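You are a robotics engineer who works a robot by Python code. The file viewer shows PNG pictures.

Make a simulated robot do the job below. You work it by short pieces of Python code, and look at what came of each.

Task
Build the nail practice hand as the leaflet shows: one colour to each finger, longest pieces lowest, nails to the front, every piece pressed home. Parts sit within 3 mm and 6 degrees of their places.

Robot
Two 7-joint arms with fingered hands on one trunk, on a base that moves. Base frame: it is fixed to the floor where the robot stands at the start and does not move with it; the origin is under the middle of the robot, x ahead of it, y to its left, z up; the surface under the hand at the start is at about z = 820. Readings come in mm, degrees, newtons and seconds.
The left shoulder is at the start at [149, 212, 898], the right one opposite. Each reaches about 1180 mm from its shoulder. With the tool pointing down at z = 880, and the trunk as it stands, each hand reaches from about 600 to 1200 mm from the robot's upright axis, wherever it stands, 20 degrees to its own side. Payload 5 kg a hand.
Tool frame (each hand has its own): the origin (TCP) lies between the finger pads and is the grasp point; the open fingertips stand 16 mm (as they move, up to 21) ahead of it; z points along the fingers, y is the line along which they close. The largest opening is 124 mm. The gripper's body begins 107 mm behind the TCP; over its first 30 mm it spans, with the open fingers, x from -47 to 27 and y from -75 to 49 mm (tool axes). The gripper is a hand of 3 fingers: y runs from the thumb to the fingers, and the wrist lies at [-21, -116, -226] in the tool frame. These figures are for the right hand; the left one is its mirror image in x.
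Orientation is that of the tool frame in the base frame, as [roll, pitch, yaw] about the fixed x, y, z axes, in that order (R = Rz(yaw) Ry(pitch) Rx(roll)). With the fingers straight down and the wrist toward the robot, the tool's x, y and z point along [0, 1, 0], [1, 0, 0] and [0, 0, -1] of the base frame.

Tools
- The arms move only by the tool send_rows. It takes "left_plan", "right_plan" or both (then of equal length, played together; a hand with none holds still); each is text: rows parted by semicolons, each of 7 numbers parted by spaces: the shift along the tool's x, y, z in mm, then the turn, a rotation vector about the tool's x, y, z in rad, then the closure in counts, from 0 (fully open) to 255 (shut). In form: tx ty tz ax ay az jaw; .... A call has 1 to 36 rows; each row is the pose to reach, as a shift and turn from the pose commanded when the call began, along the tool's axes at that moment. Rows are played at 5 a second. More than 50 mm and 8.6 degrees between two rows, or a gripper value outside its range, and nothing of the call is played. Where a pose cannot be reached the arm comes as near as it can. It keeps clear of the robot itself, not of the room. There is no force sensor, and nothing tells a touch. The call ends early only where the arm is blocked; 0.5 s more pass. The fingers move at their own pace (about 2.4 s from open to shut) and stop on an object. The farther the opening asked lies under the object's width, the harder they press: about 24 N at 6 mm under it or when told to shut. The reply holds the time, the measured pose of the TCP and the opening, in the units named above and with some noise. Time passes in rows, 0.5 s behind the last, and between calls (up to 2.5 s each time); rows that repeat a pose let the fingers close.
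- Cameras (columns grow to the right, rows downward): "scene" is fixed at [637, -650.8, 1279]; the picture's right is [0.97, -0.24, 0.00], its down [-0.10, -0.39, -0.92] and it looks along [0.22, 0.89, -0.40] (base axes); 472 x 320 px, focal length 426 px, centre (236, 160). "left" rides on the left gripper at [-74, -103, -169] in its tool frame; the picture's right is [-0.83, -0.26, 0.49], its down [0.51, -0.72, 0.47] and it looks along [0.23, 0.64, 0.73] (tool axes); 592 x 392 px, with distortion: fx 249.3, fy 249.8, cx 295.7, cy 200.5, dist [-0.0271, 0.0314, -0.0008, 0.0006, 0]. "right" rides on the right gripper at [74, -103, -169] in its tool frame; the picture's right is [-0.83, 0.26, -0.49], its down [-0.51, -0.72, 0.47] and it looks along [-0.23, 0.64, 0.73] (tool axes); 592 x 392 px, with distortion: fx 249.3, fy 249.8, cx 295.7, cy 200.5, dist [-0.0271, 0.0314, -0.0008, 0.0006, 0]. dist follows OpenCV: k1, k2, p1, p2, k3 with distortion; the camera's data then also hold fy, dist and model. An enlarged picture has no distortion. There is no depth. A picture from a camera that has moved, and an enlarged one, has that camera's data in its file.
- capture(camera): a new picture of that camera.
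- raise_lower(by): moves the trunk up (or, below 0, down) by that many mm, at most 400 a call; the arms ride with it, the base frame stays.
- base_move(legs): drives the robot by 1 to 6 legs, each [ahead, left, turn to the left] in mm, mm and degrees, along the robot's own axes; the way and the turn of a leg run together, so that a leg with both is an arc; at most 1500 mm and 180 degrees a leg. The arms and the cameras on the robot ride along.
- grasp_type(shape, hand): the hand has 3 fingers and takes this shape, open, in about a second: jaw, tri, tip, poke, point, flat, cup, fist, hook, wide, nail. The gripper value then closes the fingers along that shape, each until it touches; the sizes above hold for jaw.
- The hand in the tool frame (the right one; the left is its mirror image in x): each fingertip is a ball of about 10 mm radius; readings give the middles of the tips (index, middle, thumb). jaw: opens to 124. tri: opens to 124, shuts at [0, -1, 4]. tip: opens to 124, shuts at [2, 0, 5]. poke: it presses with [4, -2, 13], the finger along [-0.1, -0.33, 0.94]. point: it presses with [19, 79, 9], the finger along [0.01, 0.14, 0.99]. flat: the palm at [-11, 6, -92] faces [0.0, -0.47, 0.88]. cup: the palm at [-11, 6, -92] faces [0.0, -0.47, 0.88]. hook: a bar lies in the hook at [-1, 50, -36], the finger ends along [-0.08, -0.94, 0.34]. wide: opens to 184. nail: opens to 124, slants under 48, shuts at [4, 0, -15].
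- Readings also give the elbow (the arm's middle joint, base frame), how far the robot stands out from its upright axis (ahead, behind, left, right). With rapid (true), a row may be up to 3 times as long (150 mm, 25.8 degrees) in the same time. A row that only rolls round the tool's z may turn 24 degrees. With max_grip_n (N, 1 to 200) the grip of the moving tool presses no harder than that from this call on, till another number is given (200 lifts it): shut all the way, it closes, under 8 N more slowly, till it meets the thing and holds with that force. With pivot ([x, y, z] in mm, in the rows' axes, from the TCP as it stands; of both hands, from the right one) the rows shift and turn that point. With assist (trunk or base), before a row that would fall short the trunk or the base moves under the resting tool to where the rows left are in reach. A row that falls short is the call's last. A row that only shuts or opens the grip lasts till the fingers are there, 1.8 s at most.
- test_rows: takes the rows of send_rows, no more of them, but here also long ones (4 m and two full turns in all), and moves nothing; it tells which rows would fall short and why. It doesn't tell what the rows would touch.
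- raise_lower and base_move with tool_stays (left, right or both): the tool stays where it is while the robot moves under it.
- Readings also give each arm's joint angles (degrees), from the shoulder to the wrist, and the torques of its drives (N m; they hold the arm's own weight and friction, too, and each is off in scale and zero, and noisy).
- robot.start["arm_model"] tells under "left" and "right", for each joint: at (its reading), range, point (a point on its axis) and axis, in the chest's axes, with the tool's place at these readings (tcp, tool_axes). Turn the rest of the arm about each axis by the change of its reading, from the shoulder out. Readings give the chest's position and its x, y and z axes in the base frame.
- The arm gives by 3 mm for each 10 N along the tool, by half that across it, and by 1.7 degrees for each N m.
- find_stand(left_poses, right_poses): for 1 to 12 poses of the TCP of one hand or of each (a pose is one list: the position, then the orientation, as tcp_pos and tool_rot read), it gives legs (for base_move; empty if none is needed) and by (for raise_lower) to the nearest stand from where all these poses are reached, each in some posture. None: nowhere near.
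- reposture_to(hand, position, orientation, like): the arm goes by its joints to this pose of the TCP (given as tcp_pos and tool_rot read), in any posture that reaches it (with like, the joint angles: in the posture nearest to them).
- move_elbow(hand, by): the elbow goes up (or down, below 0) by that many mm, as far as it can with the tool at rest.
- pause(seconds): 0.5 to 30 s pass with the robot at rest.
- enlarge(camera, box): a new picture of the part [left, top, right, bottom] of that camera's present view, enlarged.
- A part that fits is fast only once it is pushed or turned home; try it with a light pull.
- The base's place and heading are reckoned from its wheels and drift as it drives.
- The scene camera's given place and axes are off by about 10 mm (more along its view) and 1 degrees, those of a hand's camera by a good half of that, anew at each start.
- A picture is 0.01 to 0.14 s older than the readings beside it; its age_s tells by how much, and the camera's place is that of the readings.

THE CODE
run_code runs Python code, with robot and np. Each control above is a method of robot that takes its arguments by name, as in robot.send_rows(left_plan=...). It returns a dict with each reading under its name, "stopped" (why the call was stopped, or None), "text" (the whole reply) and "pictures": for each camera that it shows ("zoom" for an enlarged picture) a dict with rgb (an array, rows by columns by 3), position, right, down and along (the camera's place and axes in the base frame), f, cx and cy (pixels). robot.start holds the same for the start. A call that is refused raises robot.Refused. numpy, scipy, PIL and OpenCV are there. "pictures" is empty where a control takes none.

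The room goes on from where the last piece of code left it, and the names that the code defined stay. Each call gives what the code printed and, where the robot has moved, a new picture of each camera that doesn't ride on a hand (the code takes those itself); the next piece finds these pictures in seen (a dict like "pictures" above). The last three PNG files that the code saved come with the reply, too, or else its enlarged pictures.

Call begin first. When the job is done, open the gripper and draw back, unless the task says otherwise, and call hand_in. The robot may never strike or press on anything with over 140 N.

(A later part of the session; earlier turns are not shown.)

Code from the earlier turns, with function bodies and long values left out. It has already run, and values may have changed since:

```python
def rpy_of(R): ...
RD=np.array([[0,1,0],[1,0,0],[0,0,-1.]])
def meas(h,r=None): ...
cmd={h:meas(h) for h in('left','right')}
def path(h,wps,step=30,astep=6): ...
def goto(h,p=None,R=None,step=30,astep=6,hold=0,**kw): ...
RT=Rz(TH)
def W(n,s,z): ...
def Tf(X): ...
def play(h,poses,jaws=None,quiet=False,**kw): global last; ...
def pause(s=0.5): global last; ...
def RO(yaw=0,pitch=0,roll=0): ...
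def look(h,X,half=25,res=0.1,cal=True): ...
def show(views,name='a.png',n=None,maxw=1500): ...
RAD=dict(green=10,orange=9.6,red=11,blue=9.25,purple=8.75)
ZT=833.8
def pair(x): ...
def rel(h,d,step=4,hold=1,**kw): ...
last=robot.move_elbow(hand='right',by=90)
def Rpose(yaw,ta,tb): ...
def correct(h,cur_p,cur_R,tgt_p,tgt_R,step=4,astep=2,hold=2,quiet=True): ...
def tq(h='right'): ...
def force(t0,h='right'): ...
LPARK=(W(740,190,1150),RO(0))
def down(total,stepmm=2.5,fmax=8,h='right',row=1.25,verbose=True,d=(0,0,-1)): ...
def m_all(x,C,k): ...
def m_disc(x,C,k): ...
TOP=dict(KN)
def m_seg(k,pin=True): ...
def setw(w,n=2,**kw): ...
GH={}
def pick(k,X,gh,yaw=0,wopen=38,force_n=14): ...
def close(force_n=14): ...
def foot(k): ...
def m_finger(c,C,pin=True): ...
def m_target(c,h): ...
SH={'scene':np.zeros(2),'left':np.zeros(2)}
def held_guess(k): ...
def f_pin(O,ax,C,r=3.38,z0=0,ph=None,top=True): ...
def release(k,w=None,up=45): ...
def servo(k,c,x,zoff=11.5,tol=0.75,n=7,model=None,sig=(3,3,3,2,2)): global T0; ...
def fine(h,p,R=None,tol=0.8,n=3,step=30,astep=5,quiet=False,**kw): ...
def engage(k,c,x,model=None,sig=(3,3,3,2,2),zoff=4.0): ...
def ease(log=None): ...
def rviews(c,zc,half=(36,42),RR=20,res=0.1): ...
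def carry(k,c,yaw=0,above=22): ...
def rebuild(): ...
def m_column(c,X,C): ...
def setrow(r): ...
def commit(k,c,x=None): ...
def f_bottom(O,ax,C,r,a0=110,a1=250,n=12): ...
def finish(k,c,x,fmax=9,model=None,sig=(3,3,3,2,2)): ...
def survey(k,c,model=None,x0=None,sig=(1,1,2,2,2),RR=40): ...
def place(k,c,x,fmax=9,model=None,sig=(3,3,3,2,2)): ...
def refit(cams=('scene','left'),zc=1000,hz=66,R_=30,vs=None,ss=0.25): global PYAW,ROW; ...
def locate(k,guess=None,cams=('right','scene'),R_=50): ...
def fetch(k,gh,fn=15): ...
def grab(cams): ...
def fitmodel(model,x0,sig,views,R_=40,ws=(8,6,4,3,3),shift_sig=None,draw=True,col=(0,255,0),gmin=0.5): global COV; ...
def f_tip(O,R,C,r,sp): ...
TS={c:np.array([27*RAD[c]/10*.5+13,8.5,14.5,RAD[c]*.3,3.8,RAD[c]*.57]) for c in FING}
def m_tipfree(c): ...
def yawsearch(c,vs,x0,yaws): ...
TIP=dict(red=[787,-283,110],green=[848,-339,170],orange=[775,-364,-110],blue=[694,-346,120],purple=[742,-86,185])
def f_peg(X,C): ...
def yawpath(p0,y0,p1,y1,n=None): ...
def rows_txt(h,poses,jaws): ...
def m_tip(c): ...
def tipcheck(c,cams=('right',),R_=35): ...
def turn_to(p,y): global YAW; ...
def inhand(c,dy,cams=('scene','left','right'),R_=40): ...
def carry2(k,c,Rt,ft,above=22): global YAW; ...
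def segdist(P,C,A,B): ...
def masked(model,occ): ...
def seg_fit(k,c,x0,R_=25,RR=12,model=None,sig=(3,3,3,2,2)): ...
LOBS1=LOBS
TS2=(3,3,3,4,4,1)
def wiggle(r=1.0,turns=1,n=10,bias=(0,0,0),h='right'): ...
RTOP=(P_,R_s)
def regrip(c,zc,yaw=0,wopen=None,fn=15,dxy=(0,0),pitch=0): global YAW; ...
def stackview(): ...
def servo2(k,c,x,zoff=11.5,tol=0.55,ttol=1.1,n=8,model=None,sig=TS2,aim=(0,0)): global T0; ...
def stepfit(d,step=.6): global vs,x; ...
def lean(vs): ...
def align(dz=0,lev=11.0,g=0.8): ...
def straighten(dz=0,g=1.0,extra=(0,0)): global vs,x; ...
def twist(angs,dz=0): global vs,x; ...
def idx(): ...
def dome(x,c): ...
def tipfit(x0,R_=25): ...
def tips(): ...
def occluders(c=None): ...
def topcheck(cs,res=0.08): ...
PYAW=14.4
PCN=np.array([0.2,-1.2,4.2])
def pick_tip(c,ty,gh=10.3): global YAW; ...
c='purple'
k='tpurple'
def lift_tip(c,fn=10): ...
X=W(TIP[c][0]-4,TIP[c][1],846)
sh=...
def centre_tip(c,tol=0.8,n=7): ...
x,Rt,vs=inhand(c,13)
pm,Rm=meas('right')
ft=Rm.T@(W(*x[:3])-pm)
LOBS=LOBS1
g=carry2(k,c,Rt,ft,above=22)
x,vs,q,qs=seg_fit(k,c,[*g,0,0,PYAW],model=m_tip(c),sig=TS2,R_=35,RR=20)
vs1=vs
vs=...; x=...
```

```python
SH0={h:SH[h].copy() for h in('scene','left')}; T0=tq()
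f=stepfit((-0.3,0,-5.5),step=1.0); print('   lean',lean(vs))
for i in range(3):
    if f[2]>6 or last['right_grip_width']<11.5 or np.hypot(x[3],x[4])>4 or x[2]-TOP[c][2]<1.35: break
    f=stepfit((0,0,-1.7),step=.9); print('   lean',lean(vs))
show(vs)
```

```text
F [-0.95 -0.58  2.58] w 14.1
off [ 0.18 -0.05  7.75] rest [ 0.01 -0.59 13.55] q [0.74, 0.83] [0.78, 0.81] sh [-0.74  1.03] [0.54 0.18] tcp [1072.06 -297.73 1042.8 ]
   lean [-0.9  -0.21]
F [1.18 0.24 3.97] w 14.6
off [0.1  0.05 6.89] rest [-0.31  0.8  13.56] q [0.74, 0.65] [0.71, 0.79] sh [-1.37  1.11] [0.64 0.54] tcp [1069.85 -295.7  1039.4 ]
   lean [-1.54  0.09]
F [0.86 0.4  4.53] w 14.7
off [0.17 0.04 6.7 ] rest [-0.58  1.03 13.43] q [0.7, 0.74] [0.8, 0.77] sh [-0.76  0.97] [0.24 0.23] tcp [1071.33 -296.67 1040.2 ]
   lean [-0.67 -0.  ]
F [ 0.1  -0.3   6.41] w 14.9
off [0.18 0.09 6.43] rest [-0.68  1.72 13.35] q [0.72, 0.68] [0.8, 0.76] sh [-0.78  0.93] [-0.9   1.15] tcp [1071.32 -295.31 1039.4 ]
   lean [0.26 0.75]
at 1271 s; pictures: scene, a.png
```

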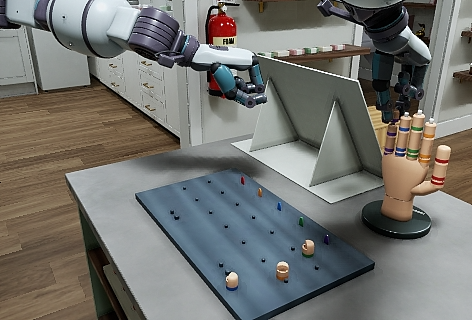

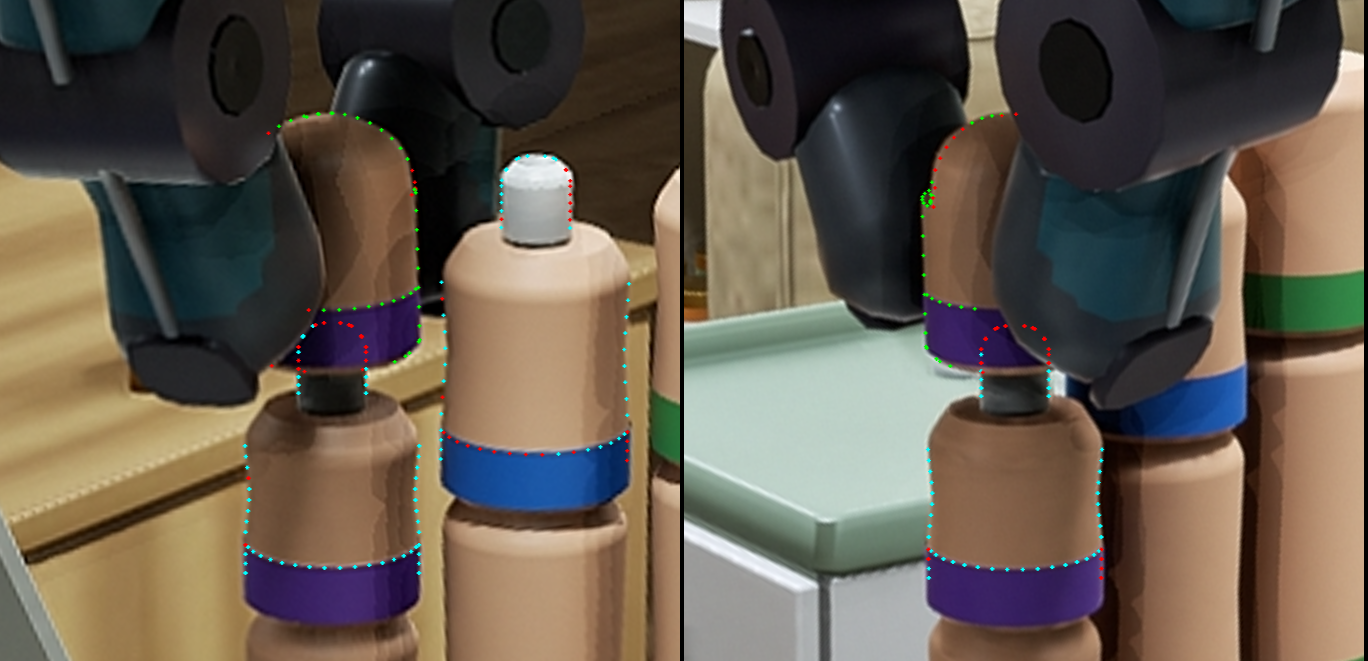

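```python
close(13)
for i in range(5):
    f=stepfit((0,0,-1.8),step=.9); print('   lean',lean(vs))
    if f[2]>11 or last['right_grip_width']<11 or np.hypot(x[3],x[4])>4.5 or x[2]-TOP[c][2]<1.35: break
show(vs)
```

```text
closed 13.1 [[1.5, 15.4, 5.0], [-12.2, -3.1, -70.9], [1.5, -15.7, 2.9]]
F [-1.88 -0.31  7.27] w 13.1
off [0.41 0.11 5.33] rest [ 0.27  2.2  13.04] q [0.76, 0.65] [0.75, 0.79] sh [-0.55  0.78] [-1.2   1.02] tcp [1071.56 -294.86 1038.4 ]
   lean [0.71 0.81]
F [-1.    0.74  8.22] w 13.1
off [0.33 0.05 4.99] rest [ 0.04  1.46 12.79] q [0.78, 0.64] [0.77, 0.86] sh [-0.53  0.81] [-1.03  1.02] tcp [1071.45 -295.24 1037.9 ]
   lean [0.58 0.69]
F [-0.72  0.33  7.95] w 13.1
off [ 0.3  -0.03  1.97] rest [ 0.01  1.75 12.69] q [0.66, 0.55] [0.75, 0.71] sh [-0.58  0.9 ] [-0.85  0.87] tcp [1070.83 -294.54 1035.1 ]
   lean [0.39 0.6 ]
F [0.31 0.98 7.64] w 13.2
off [ 0.27 -0.05  1.29] rest [-0.1   0.89 12.61] q [0.65, 0.53] [0.88, 0.79] sh [-0.51  0.9 ] [-0.94  1.08] tcp [1071.06 -296.9  1033.6 ]
   lean [0.52 0.62]
at 1277 s; pictures: scene, a.png
```

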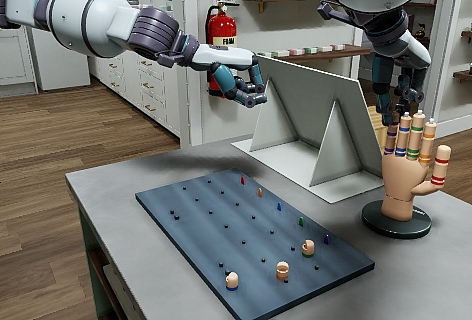

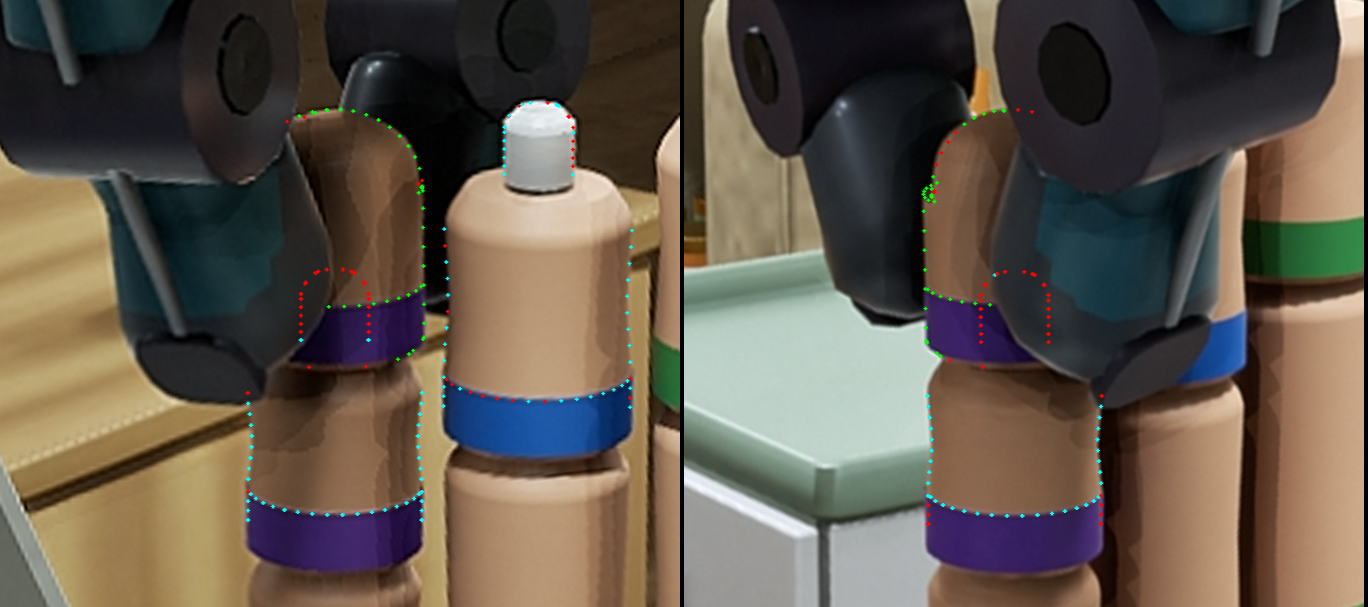

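```python
for i in range(2):
    f=stepfit((0,0,-1.5),step=.8); print('   lean',lean(vs))
    if f[2]>11: break
rel('right',(0,0,6),step=1.5,quiet=True); ease(); release(k); rel('right',(-30,0,25),step=15,quiet=True); pause(.5)
xs,vs=survey(k,c,model=m_tip(c),x0=[*Tf(TOP[c]+[0,0,1]),0,0,PYAW],sig=(1,1,2,3,3,1)); show(vs,'a.png')
goto('right',W(1060,-400,1130),RO(-5),step=20,astep=4,quiet=True); goto('right',W(1100,-470,1130),RO(-10),step=20,astep=4,quiet=True); goto('right',RTOP[0]+W(-12,50,35),RTOP[1],step=20,astep=4,hold=2,quiet=True); YAW=-10; pause(.5)
vs=topcheck(['red','purple']); show(vs,'b.png')
```

```text
F [-0.2   1.25  8.61] w 13.2
off [ 0.22 -0.    0.75] rest [-0.06  0.19 12.69] q [0.6, 0.58] [0.82, 0.76] sh [-0.55  0.94] [-0.78  1.1 ] tcp [1070.71 -295.96 1033.4 ]
   lean [0.36 0.54]
F [-0.08  1.02  9.69] w 13.5
off [ 0.25 -0.01  0.72] rest [-0.42  0.18 12.69] q [0.63, 0.52] [0.86, 0.76] sh [-0.53  0.92] [0.29 0.41] tcp [1070.81 -295.99 1033.2 ]
   lean [-0.52 -0.17]
eased [0.73 0.   0.99]
released 33.8
SEAT tpurple off [0.13 0.08 0.77] rest [ 0.04  0.3  13.95] q [0.81, 0.88] [0.84, 0.76] sh [-0.61  0.93] [-1.39  0.27]
red yaw 15.771574225369251 +- 0.2487165001666733 PYAW 14.4 off [-0.38  1.65 -0.  ] [0.81]
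purple yaw 13.275350287055335 +- 0.26607325916034846 PYAW 14.4 off [-1.48  1.01 -0.  ] [0.97]
at 1292 s; pictures: scene, a.png, b.png
```

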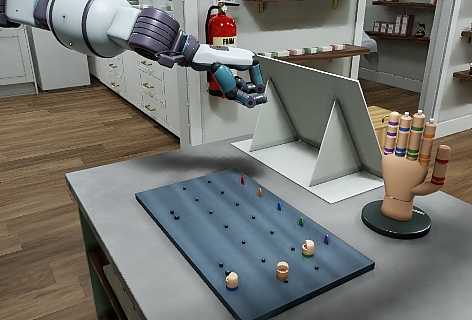

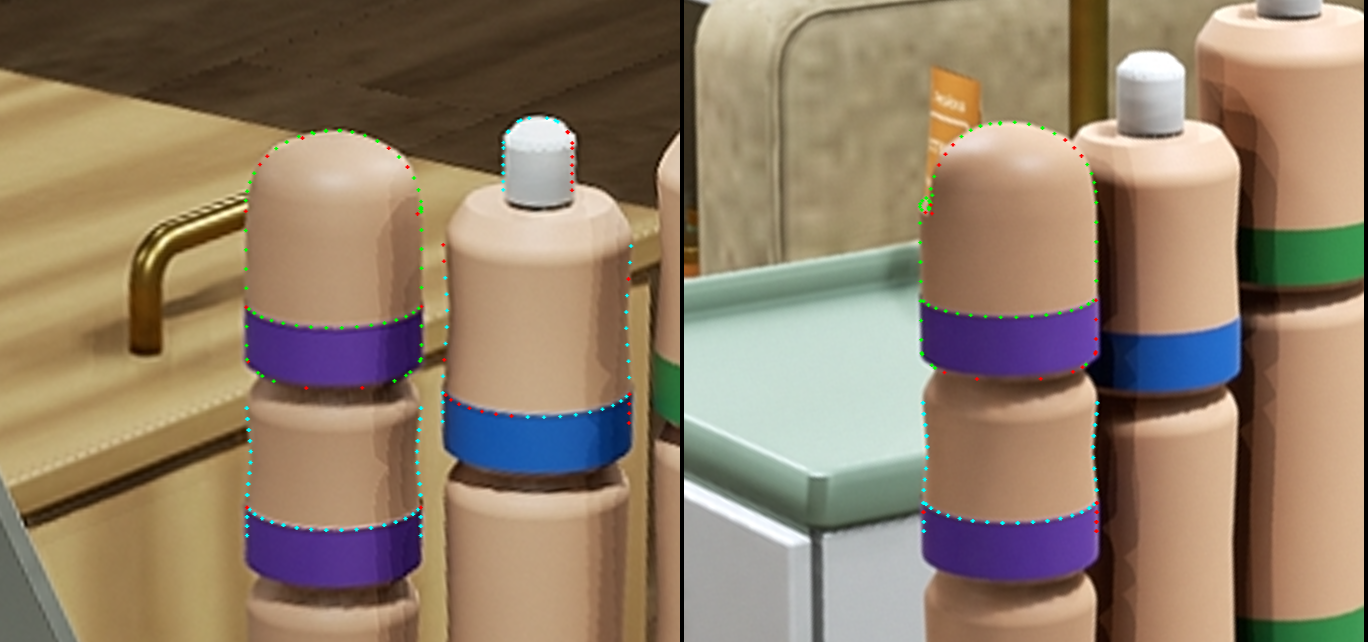

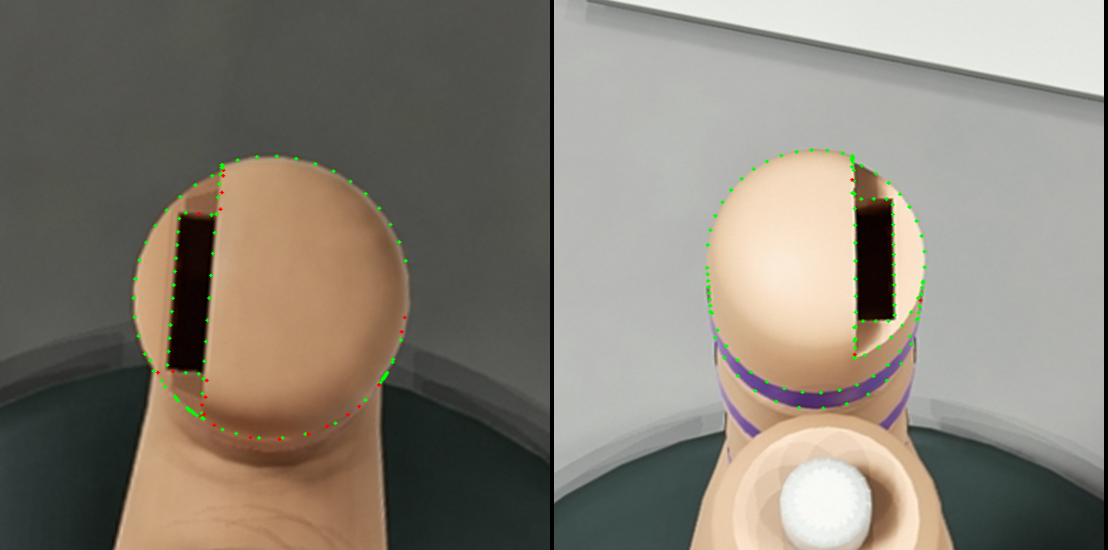

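```python
commit('tpurple','purple'); ROW=np.array([1080.7,-328.5,880.35,14.9]); PYAW=14.9; setrow(ROW); rebuild()
def from_top():
    global YAW
    goto('right',W(1100,-450,1140),RO(-10),step=20,astep=4,quiet=True); goto('right',W(950,-400,1140),RO(0),step=25,astep=4,quiet=True); YAW=0
from_top()
def pick_tip(c,ty,gh=13.0,wo=15):
    global YAW
    k='t'+c; X=W(*TIP[c][:2],ZT); R=RO(ty); t=X+[0,0,gh]-R@PCN; GH[k]=gh
    if np.linalg.norm(meas('left')[0]-LPARK[0])>20: goto('left',*LPARK,step=35,quiet=True)
    p0=meas('right')[0]; mid=W(min(TIP[c][0],790),max(TIP[c][1],-320),1000)
    play('right',path('right',[(np.r_[p0[:2],max(p0[2],1000)],None),(np.r_[mid[:2],max(p0[2],1000)],None),(mid,None)],step=30),quiet=True)
    play('right',path('right',yawpath(mid,YAW,t+[0,0,110],ty),step=30,astep=6),quiet=True); YAW=ty
    setw(2*RAD[c]+wo,1)
    goto('right',t+[0,0,40],R,step=15,quiet=True); pause(.5)
    x,q,vs=tipcheck(c,R_=45)
    if q[0]<0.45 or np.linalg.norm(x[:2]-TIP[c][:2])>3: show(vs); raise RuntimeError('tip not where expected')
    fine('right',t+[0,0,9],R,step=8,n=2,quiet=True)
    goto('right',cmd['right'][0]-[0,0,7.5],None,step=3,hold=1,quiet=True); pause(.5)
    x,q,vs2=tipcheck(c); return vs+vs2
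c='orange';k='torange'
vs=pick_tip(c,-146); vs2=centre_tip(c); show(vs+vs2+[look('scene',W(*TIP[c][:2],846),(35,26),0.08)],n=2)
```

```text
tip orange [-0.43  0.7   0.59] [0.55]
tip orange [ 0.21 -0.49  0.35] [0.65]
tip orange [ 0.21 -0.5   0.5 ] [0.66]
  tool err [ 0.93 -1.8   1.5 ] cmd-meas z 0.9549999999998136
tip orange [-1.02 -0.25  0.66] [0.64]
  tool err [-2.13  1.79  0.59] cmd-meas z 1.0296019550335131
tip orange [0.7  0.55 0.77] [0.69]
  tool err [-0.14 -0.06 -1.  ] cmd-meas z 2.2992039100672628
at 1318 s; pictures: scene, a.png
```

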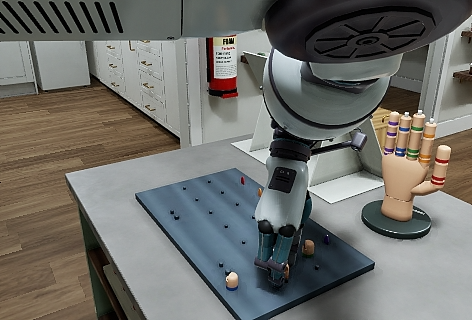

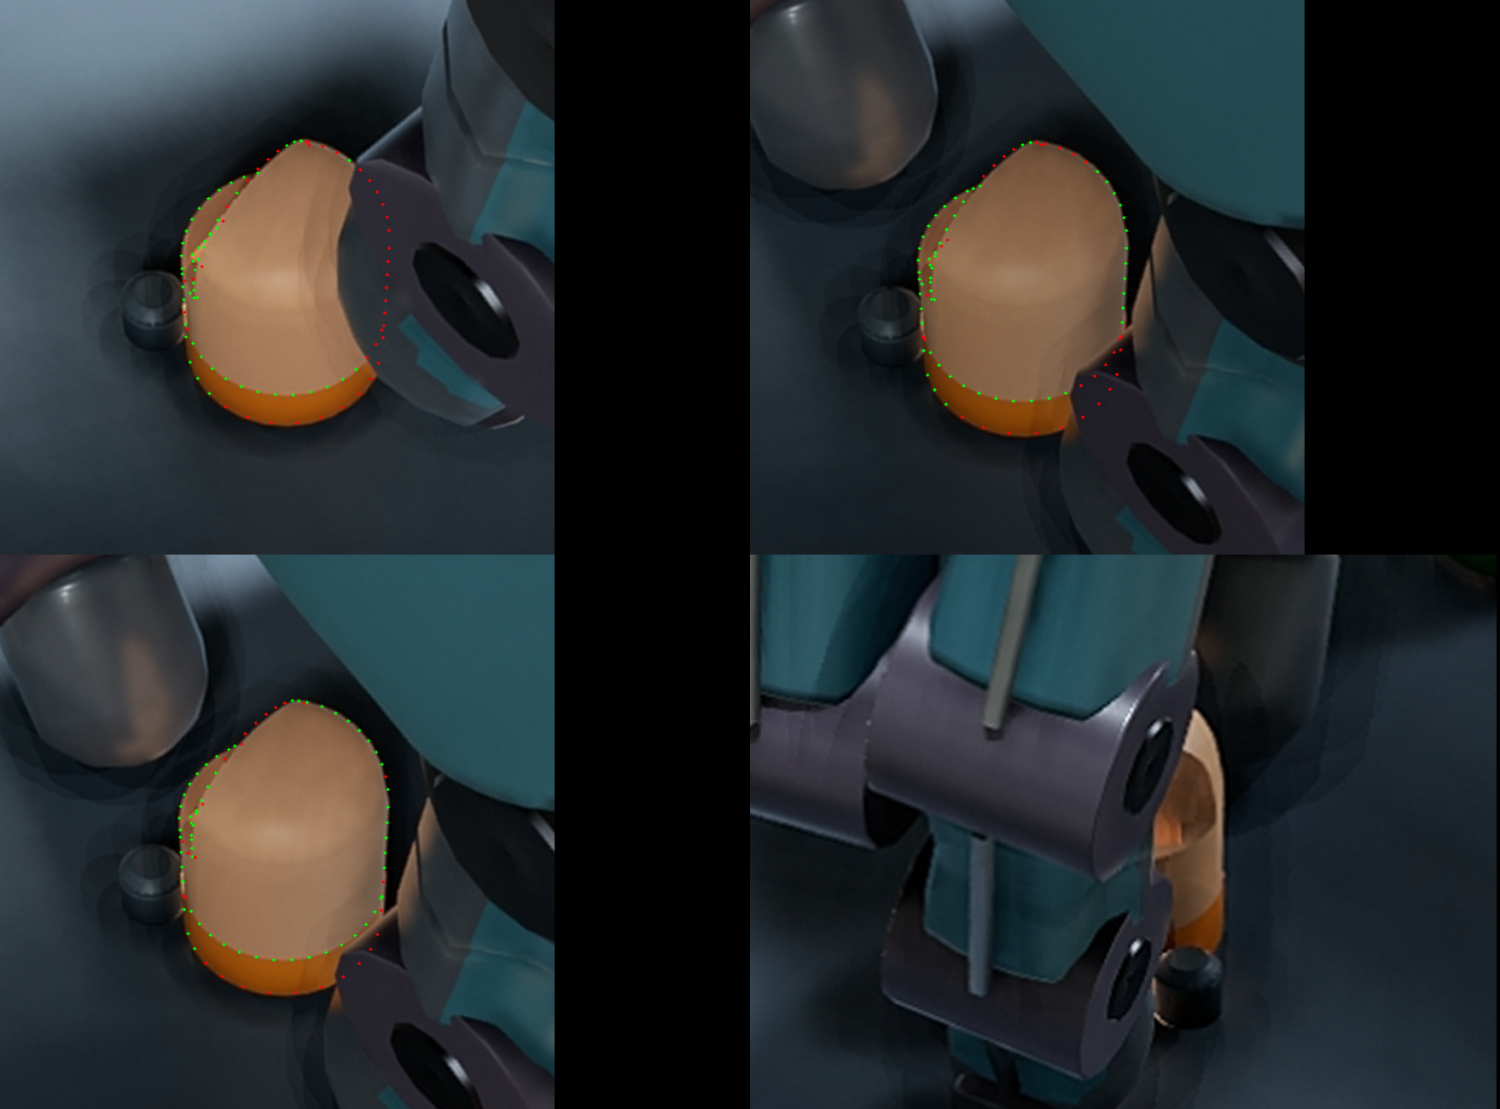

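```python
lift_tip(c,9)
turn_to(W(800,-260,1000),-192); goto('left',W(780,60,1010),RO(-30,-30,0),step=30,astep=5,hold=2,quiet=True); pause(1)
x,Rt,vs=inhand(c,19); print(last['right_grip_width']); show(vs)
```

```text
closed 16.5 [[3.1, 15.5, 5.1], [-12.2, -4.7, -64.7], [-0.9, -18.6, 2.4]]
18.6 [[3.1, 15.5, 5.1], [-12.4, -4.2, -65.8], [-0.9, -18.6, 2.4]]
in hand [ 802.75 -259.43  983.44   -1.01    0.28 -171.07] [0.63, 0.59, 0.53] sd [0.17 0.19 0.21] rel. to tool rpy [ 0.68  0.76 20.84] foot [-0.96 -1.7  16.87]
18.6
at 1330 s; pictures: scene, a.png
```

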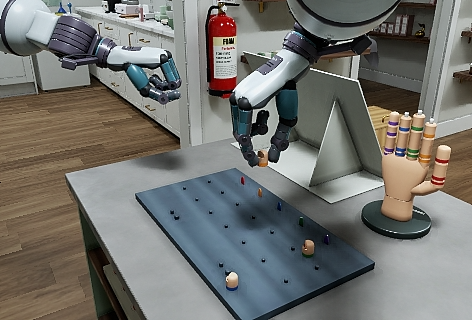

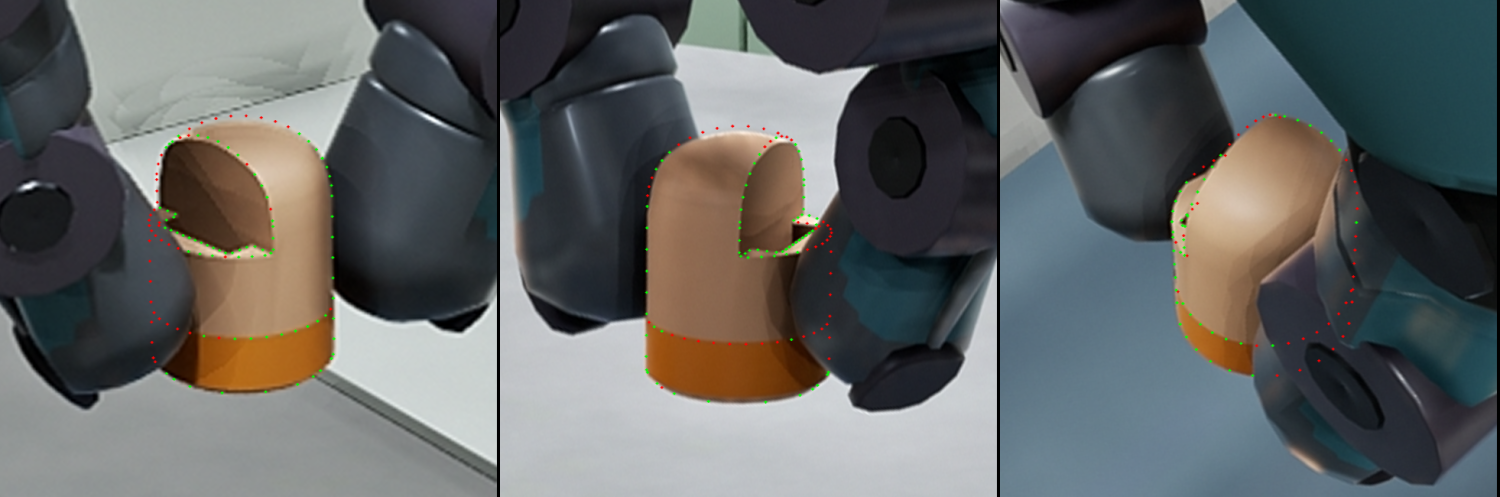

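```python
pm,Rm=meas('right'); ft=Rm.T@(W(*x[:3])-pm); TS['orange'][0]-=0.6
g=carry2(k,c,Rt,ft,above=22)
x,vs,q,qs=seg_fit(k,c,[*g,0,0,PYAW],model=m_tip(c),sig=TS2,R_=35,RR=20)
vs1=vs
if min(q)>0.4 and min(qs)>0.3:
    x,vs,ok=servo2(k,c,x,zoff=12.5,n=6,tol=0.65,aim=(0.2,0)); print(ok,last['right_grip_width'])
show(vs1+vs,n=2)
```

```text
off [ 2.44 -0.87 24.15] rest [-0.54  1.02 14.87] q [0.86, 0.59] [0.89, 0.72] sh [0.29 0.66] [-0.87 -0.4 ] tcp [1091.76 -360.12 1077.9 ]
off [ 0.04  1.09 12.84] rest [ 0.41  0.05 14.97] q [0.74, 0.56] [0.92, 0.76] sh [0.34 0.65] [-0.8  -0.38] tcp [1089.22 -359.56 1065.6 ]
off [-0.39  0.37 11.85] rest [ 0.24  0.04 15.31] q [0.75, 0.58] [0.8, 0.7] sh [0.36 0.65] [-0.72 -0.39] tcp [1089.43 -359.21 1064.2 ]
off [ 0.47 -0.21 11.8 ] rest [ 0.44 -0.01 15.66] q [0.79, 0.56] [0.83, 0.78] sh [0.35 0.65] [-0.81 -0.4 ] tcp [1090.38 -360.22 1064.1 ]
True 14.8
at 1356 s; pictures: scene, a.png
```

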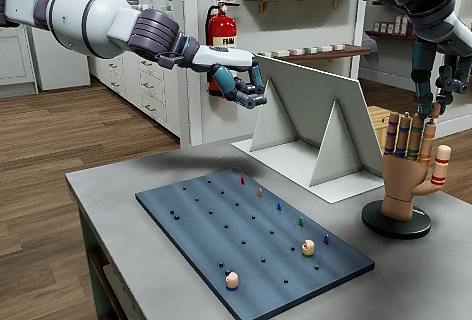

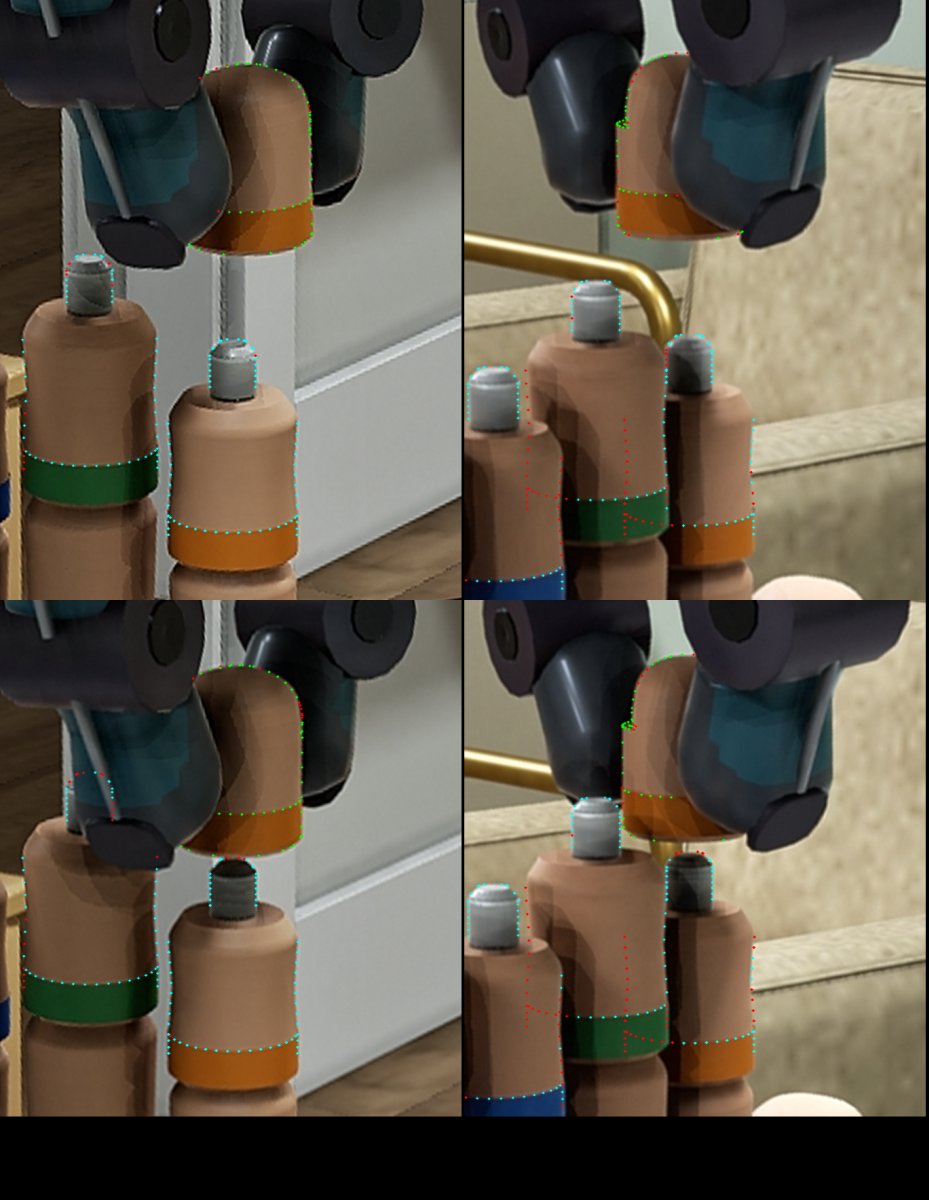

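```python
def press_tip(follow=0.0,fmax=11):
    global SH0,T0
    SH0={h:SH[h].copy() for h in('scene','left')}; T0=tq(); wmin=2*RAD[c]-7
    def bad(f): return f[2]>fmax or last['right_grip_width']<wmin or np.hypot(x[3],x[4])>4.5
    f=stepfit((-0.2,0,-(x[2]-TOP[c][2]-6.6)),step=1.0); print('   lean',lean(vs))
    if bad(f): return False
    f=stepfit((0,follow,-1.8),step=.9); print('   lean',lean(vs))
    if bad(f) or x[2]-TOP[c][2]>7.7: return False
    close(13)
    for i in range(9):
        f=stepfit((0,follow if i<2 else 0,-1.8),step=.9); print('   lean',lean(vs))
        if x[2]-TOP[c][2]<0.95: break
        if bad(f): return False
    f=stepfit((0,0,-1.3),step=.8); return x[2]-TOP[c][2]<1.0
ok=press_tip(-0.3); print(ok); show(vs)
```

```text
F [1.54 0.36 0.88] w 14.8
off [ 0.23 -0.01  7.92] rest [ 0.57  0.91 15.91] q [0.66, 0.46] [0.9, 0.76] sh [0.65 0.61] [-0.85 -0.52] tcp [1089.94 -360.62 1059.6 ]
   lean [ 0.28 -0.17]
F [ 0.11 -0.34  2.85] w 14.7
off [ 0.09 -0.11  7.01] rest [ 2.73  1.99 16.29] q [0.65, 0.47] [0.92, 0.67] sh [0.95 0.75] [-0.44 -0.56] tcp [1091.39 -360.32 1058.7 ]
   lean [ 0.17 -0.61]
closed 12.7 [[2.0, 15.9, 6.1], [-12.0, -3.2, -71.5], [0.3, -17.1, 2.9]]
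F [-0.11 -0.03  4.15] w 12.7
off [ 0.09 -0.18  6.62] rest [ 3.66  3.08 16.54] q [0.57, 0.48] [0.94, 0.7] sh [1.64 0.77] [0.38 0.02] tcp [1090.56 -362.05 1058.7 ]
   lean [ 0.01 -1.54]
False
at 1363 s; pictures: scene, a.png
```

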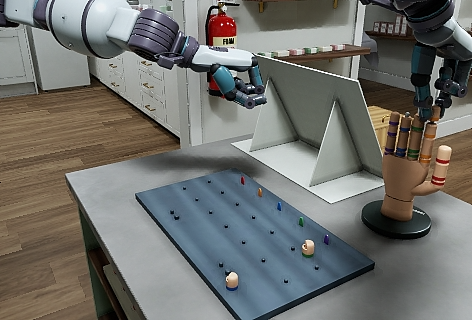

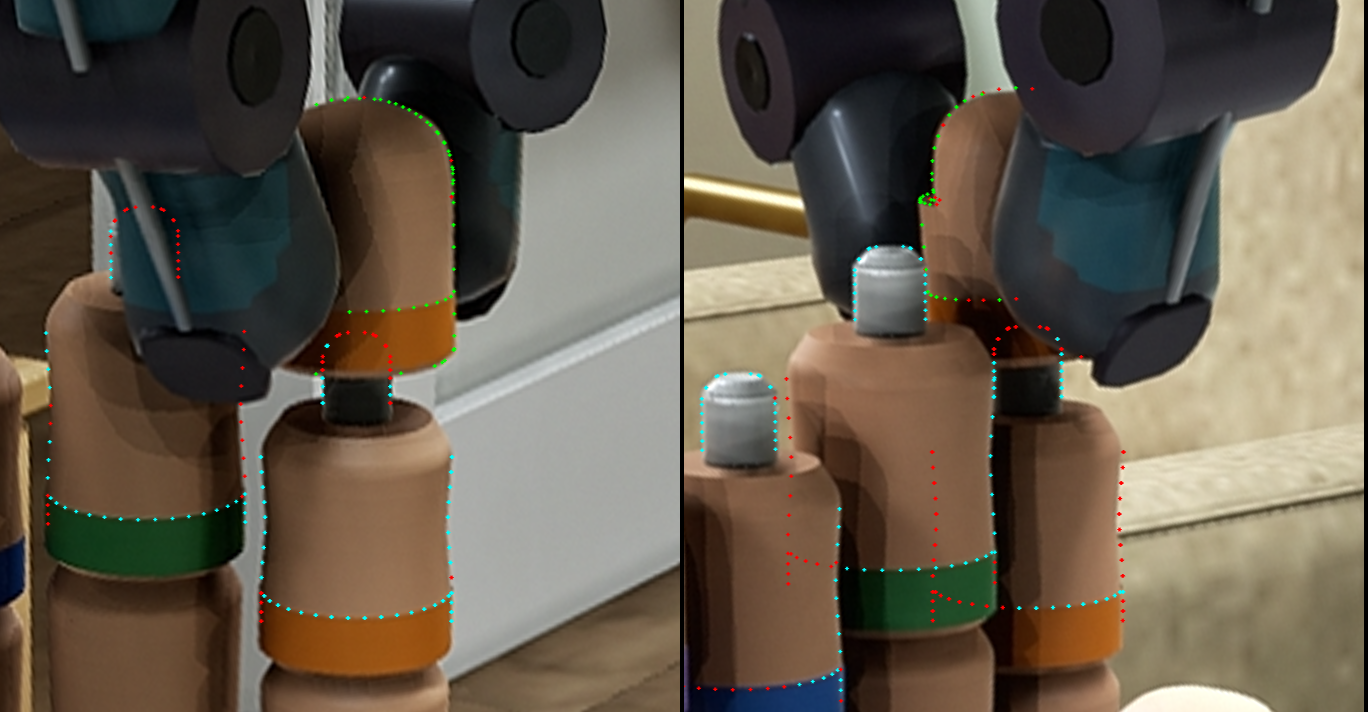

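```python
def push_straight(dz,g=0.8,d=(0,0)):
    global x,vs
    cur=W(*x[:3]); correct('right',cur,Rpose(0,g*x[3],g*x[4]),cur+W(*d,dz),Rpose(0,0,0),step=.8,astep=1.2); pause(.5); f=force(T0)
    x,vs,q,qs=seg_fit(k,c,[*x[:3],(1-g)*x[3],(1-g)*x[4],x[5]],model=m_tip(c),sig=TS2); print('   F',f,'w',last['right_grip_width'],'lean',lean(vs),last['right_fingertips']); return f
f=push_straight(0,0.9)
for i in range(3):
    f=push_straight(-1.8,0.6 if np.hypot(x[3],x[4])>2 else 0.0)
    if f[2]>10.5 or last['right_grip_width']<11 or np.hypot(x[3],x[4])>5.5 or x[2]-TOP[c][2]<1: break
show(vs)
```

```text
off [ 0.05 -0.22  6.22] rest [ 0.48  0.87 16.88] q [0.55, 0.4] [0.94, 0.76] sh [1.84 0.76] [0.38 0.04] tcp [1089.38 -360.76 1058.1 ]
   F [-2.16 -1.17  5.82] w 12.7 lean [ 0.17 -1.67] [[2.0, 15.9, 6.1], [-12.0, -3.2, -71.5], [0.3, -17.1, 2.9]]
off [ 0.04 -0.16  5.89] rest [-0.64  0.45 16.99] q [0.64, 0.48] [0.96, 0.67] sh [0.81 0.72] [-0.07  0.36] tcp [1090.38 -361.27 1057.7 ]
   F [ 0.23 -0.87  6.02] w 13.7 lean [-0.27 -0.73] [[4.1, 15.6, 4.6], [-12.0, -3.2, -71.5], [0.3, -17.1, 2.9]]
off [ 0.12 -0.16  4.5 ] rest [-0.85  2.15 17.31] q [0.63, 0.42] [0.98, 0.74] sh [1.13 0.73] [0.11 0.13] tcp [1088.73 -362.24 1055.  ]
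   F [-2.08 -1.59  7.1 ] w 14.0 lean [-0.17 -1.05] [[4.1, 15.6, 4.6], [-12.0, -3.2, -71.5], [0.3, -17.1, 2.9]]
off [-0.02 -0.19  4.28] rest [-0.65  1.49 17.84] q [0.64, 0.44] [0.9, 0.71] sh [1.27 0.78] [0.36 0.2 ] tcp [1089.96 -361.25 1055.5 ]
   F [-1.66 -1.34  8.6 ] w 15.5 lean [-0.27 -1.28] [[2.5, 15.1, 4.6], [-12.0, -3.2, -71.5], [0.6, -17.6, 2.6]]
at 1369 s; pictures: scene, a.png
```

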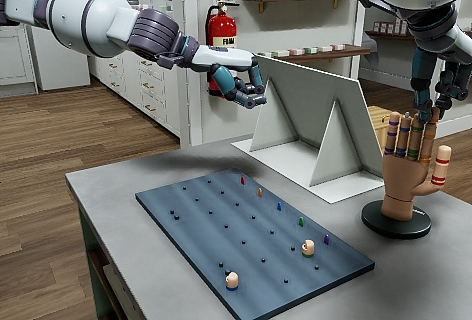

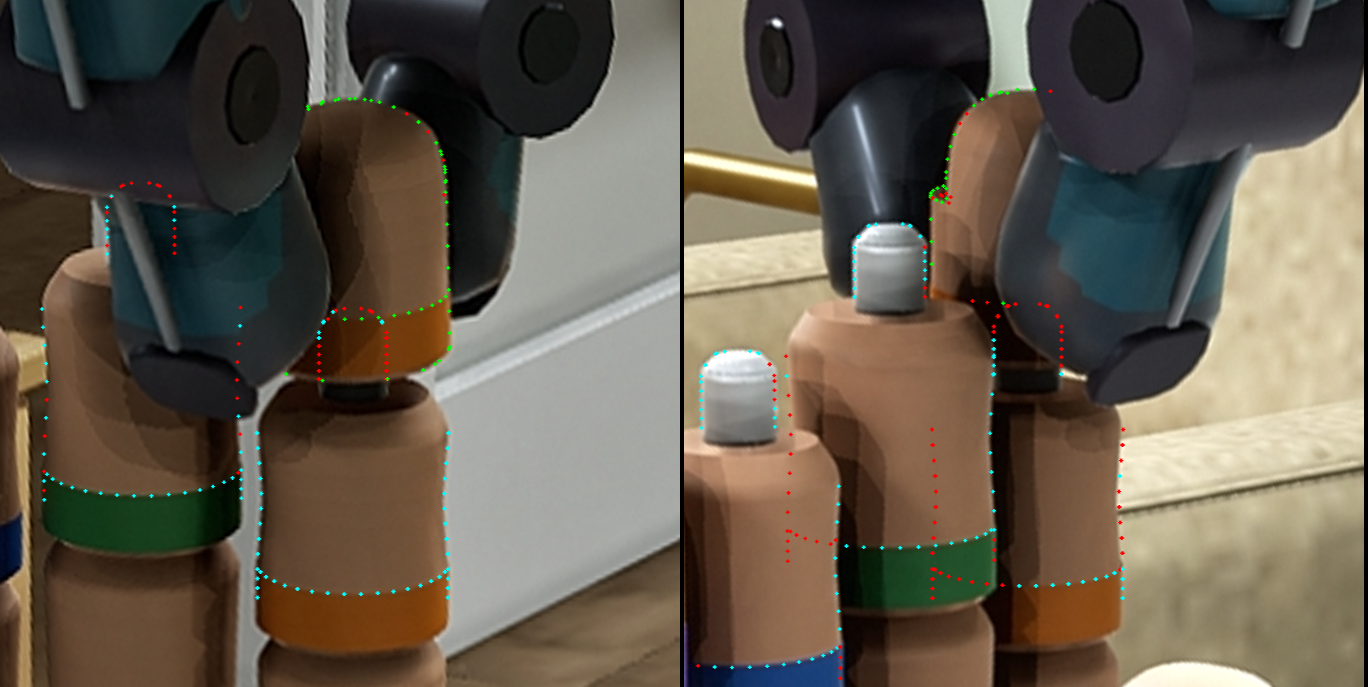

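```python
def yawfit(x):
    vs=[look(h,W(*x[:3])+[0,0,14],(22,22),0.06) for h in('scene','left','right')]
    xx,q,sh=fitmodel(masked(m_tip(c),occluders(c)),[*x[:5],PYAW],[2,2,2,1.5,1.5,10],vs,R_=45,shift_sig=1.5,ws=(16,12,8,6,4,3,3)); print('yaw',xx[5],'+-',COV[5],q); return xx[5],vs
y,vv=yawfit(x); show(vv); print(rpy_of(RT.T@meas('right')[1]@RD))
```

```text
yaw 16.347971512985175 +- 0.4953234128411182 [0.59, 0.62, 0.65]
[ 4.91 -2.89 -6.05]
at 1369 s; pictures: a.png
```

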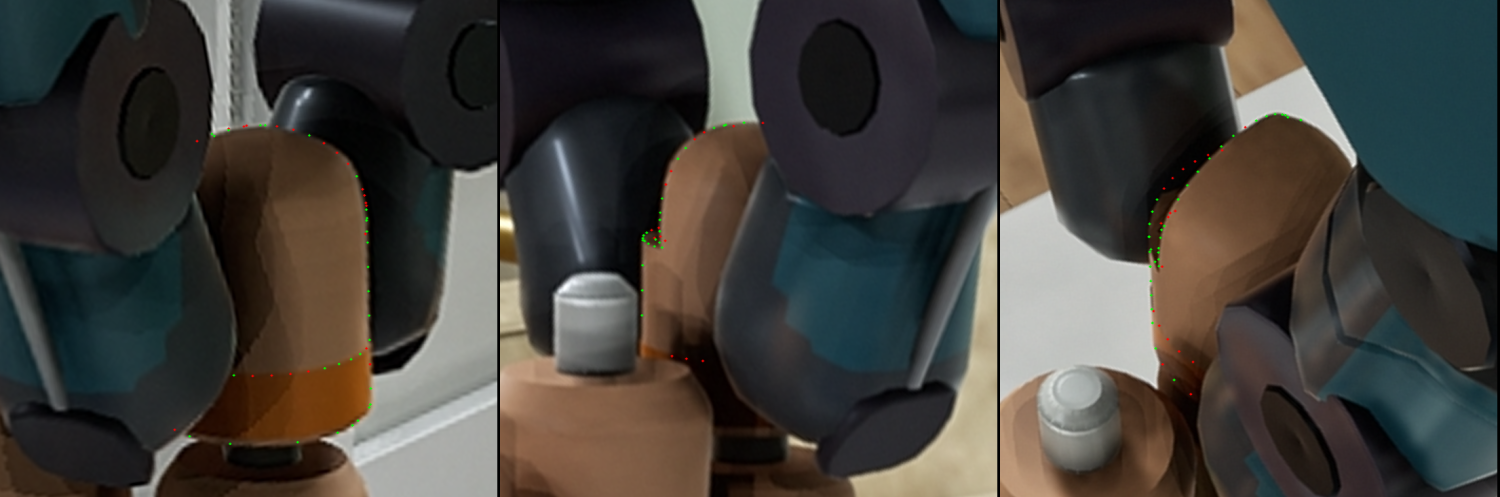

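```python
x[5]=15.3
f=twist([-0.6,-1.2],-1.5)
for i in range(5):
    if f[2]>11.5 or last['right_grip_width']<11 or np.hypot(x[3],x[4])>5.5 or x[2]-TOP[c][2]<0.95: break
    x[5]=15.3; f=push_straight(-1.6,0.6 if np.hypot(x[3],x[4])>2.5 else 0.0)
show(vs)
```

```text
off [ 0.23 -0.15  4.17] rest [-0.25  2.13 15.66] q [0.6, 0.41] [0.89, 0.71] sh [2.08 0.9 ] [ 1.03 -0.02] tcp [1090.26 -361.65 1055.1 ]
F [-0.82 -1.03  8.47] w 15.5 lean [-0.2  -2.21]
off [-0.09 -0.63  3.72] rest [ 2.1   8.66 15.59] q [0.46, 0.36] [0.82, 0.54] sh [3.3  1.23] [ 2.1  -0.21] tcp [1090.94 -361.12 1053.6 ]
   F [-1.58 -1.1   8.68] w 15.6 lean [-0.14 -3.63] [[2.5, 15.1, 4.6], [-12.0, -3.2, -71.5], [0.6, -17.6, 2.6]]
at 1372 s; pictures: scene, a.png
```

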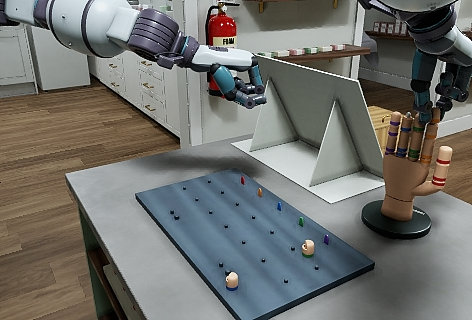

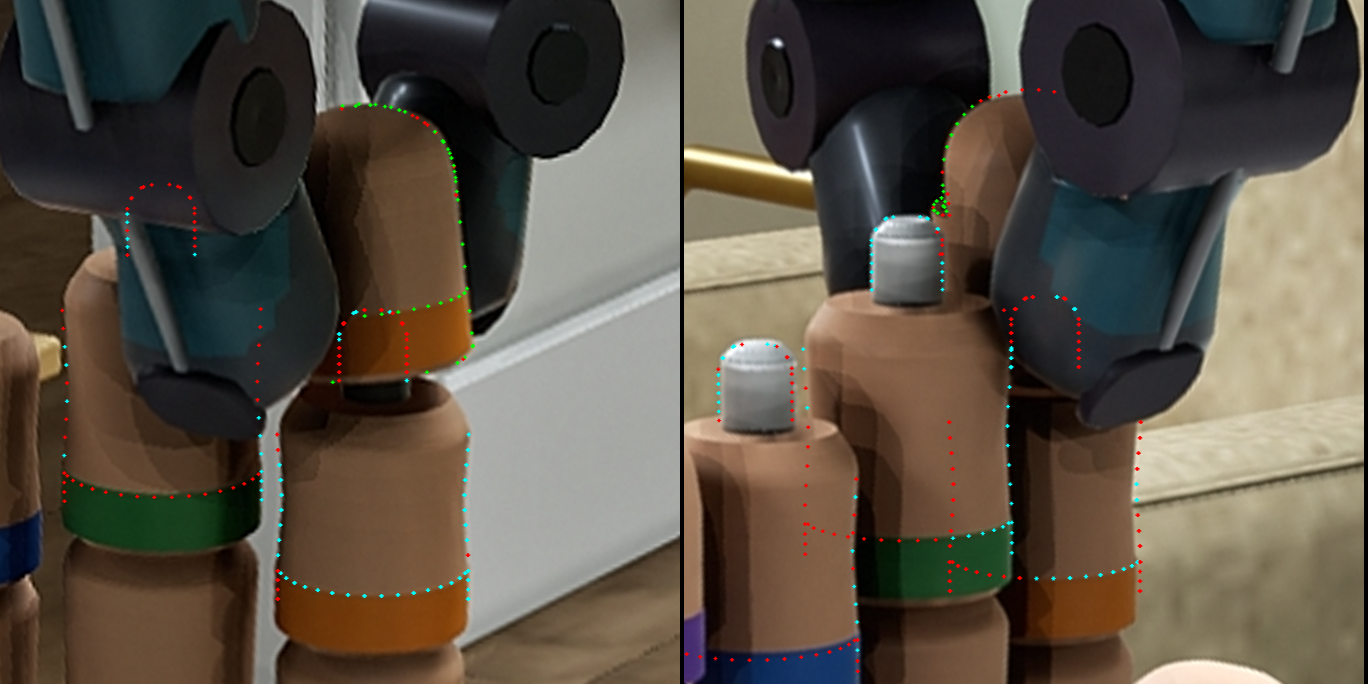

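```python
rel('right',(0,0,5.0),step=1.2,quiet=True); pause(.5); x[5]=15.3
x,vs,q,qs=seg_fit(k,c,x,model=m_tip(c),sig=TS2); print(force(T0),lean(vs))
x[5]=15.3; f=straighten(0,g=0.7)
setw(34,2); pause(.5); x[5]=15.3
x,vs,q,qs=seg_fit(k,c,x,model=m_tip(c),sig=TS2); print(lean(vs),rpy_of(RT.T@meas('right')[1]@RD))
rel('right',(0,0,45),step=6,quiet=True); goto('right',W(1070,-400,1140),RO(-5),step=12,astep=3,quiet=True); pause(.5)
x,vs,q,qs=seg_fit(k,c,x,model=m_tip(c),sig=TS2); show(vs,'a.png'); show(stackview(),'b.png')
```

```text
off [-0.21 -0.69  3.64] rest [ 2.83  7.57 15.24] q [0.48, 0.38] [0.83, 0.54] sh [3.6  1.24] [ 2.39 -0.3 ] tcp [1090.67 -363.76 1053.6 ]
[-1.97 -1.87  3.94] [-0.15 -4.  ]
off [-1.5   1.23  3.76] rest [ 0.01  3.5  15.23] q [0.14, 0.42] [0.8, 0.67] sh [2.53 0.66] [-0.43  0.41] tcp [1089.6  -359.68 1053.3 ]
F [ 1.22 -0.84  2.23] w 15.9 lean [ 1.43 -1.66]
off [ 0.07 -0.08  3.44] rest [-0.24  3.64 15.28] q [0.57, 0.41] [0.89, 0.69] sh [0.45 0.62] [-1.33 -0.04] tcp [1089.79 -359.74 1052.9 ]
[0.53 0.24] [10.63 -3.93 -7.34]
off [0.05 0.07 3.45] rest [ 0.05  3.31 15.6 ] q [0.66, 0.43] [0.8, 0.8] sh [0.42 0.64] [-1.25  0.  ] tcp [1070.97 -399.5  1139.1 ]
at 1384 s; pictures: scene, a.png, b.png
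```

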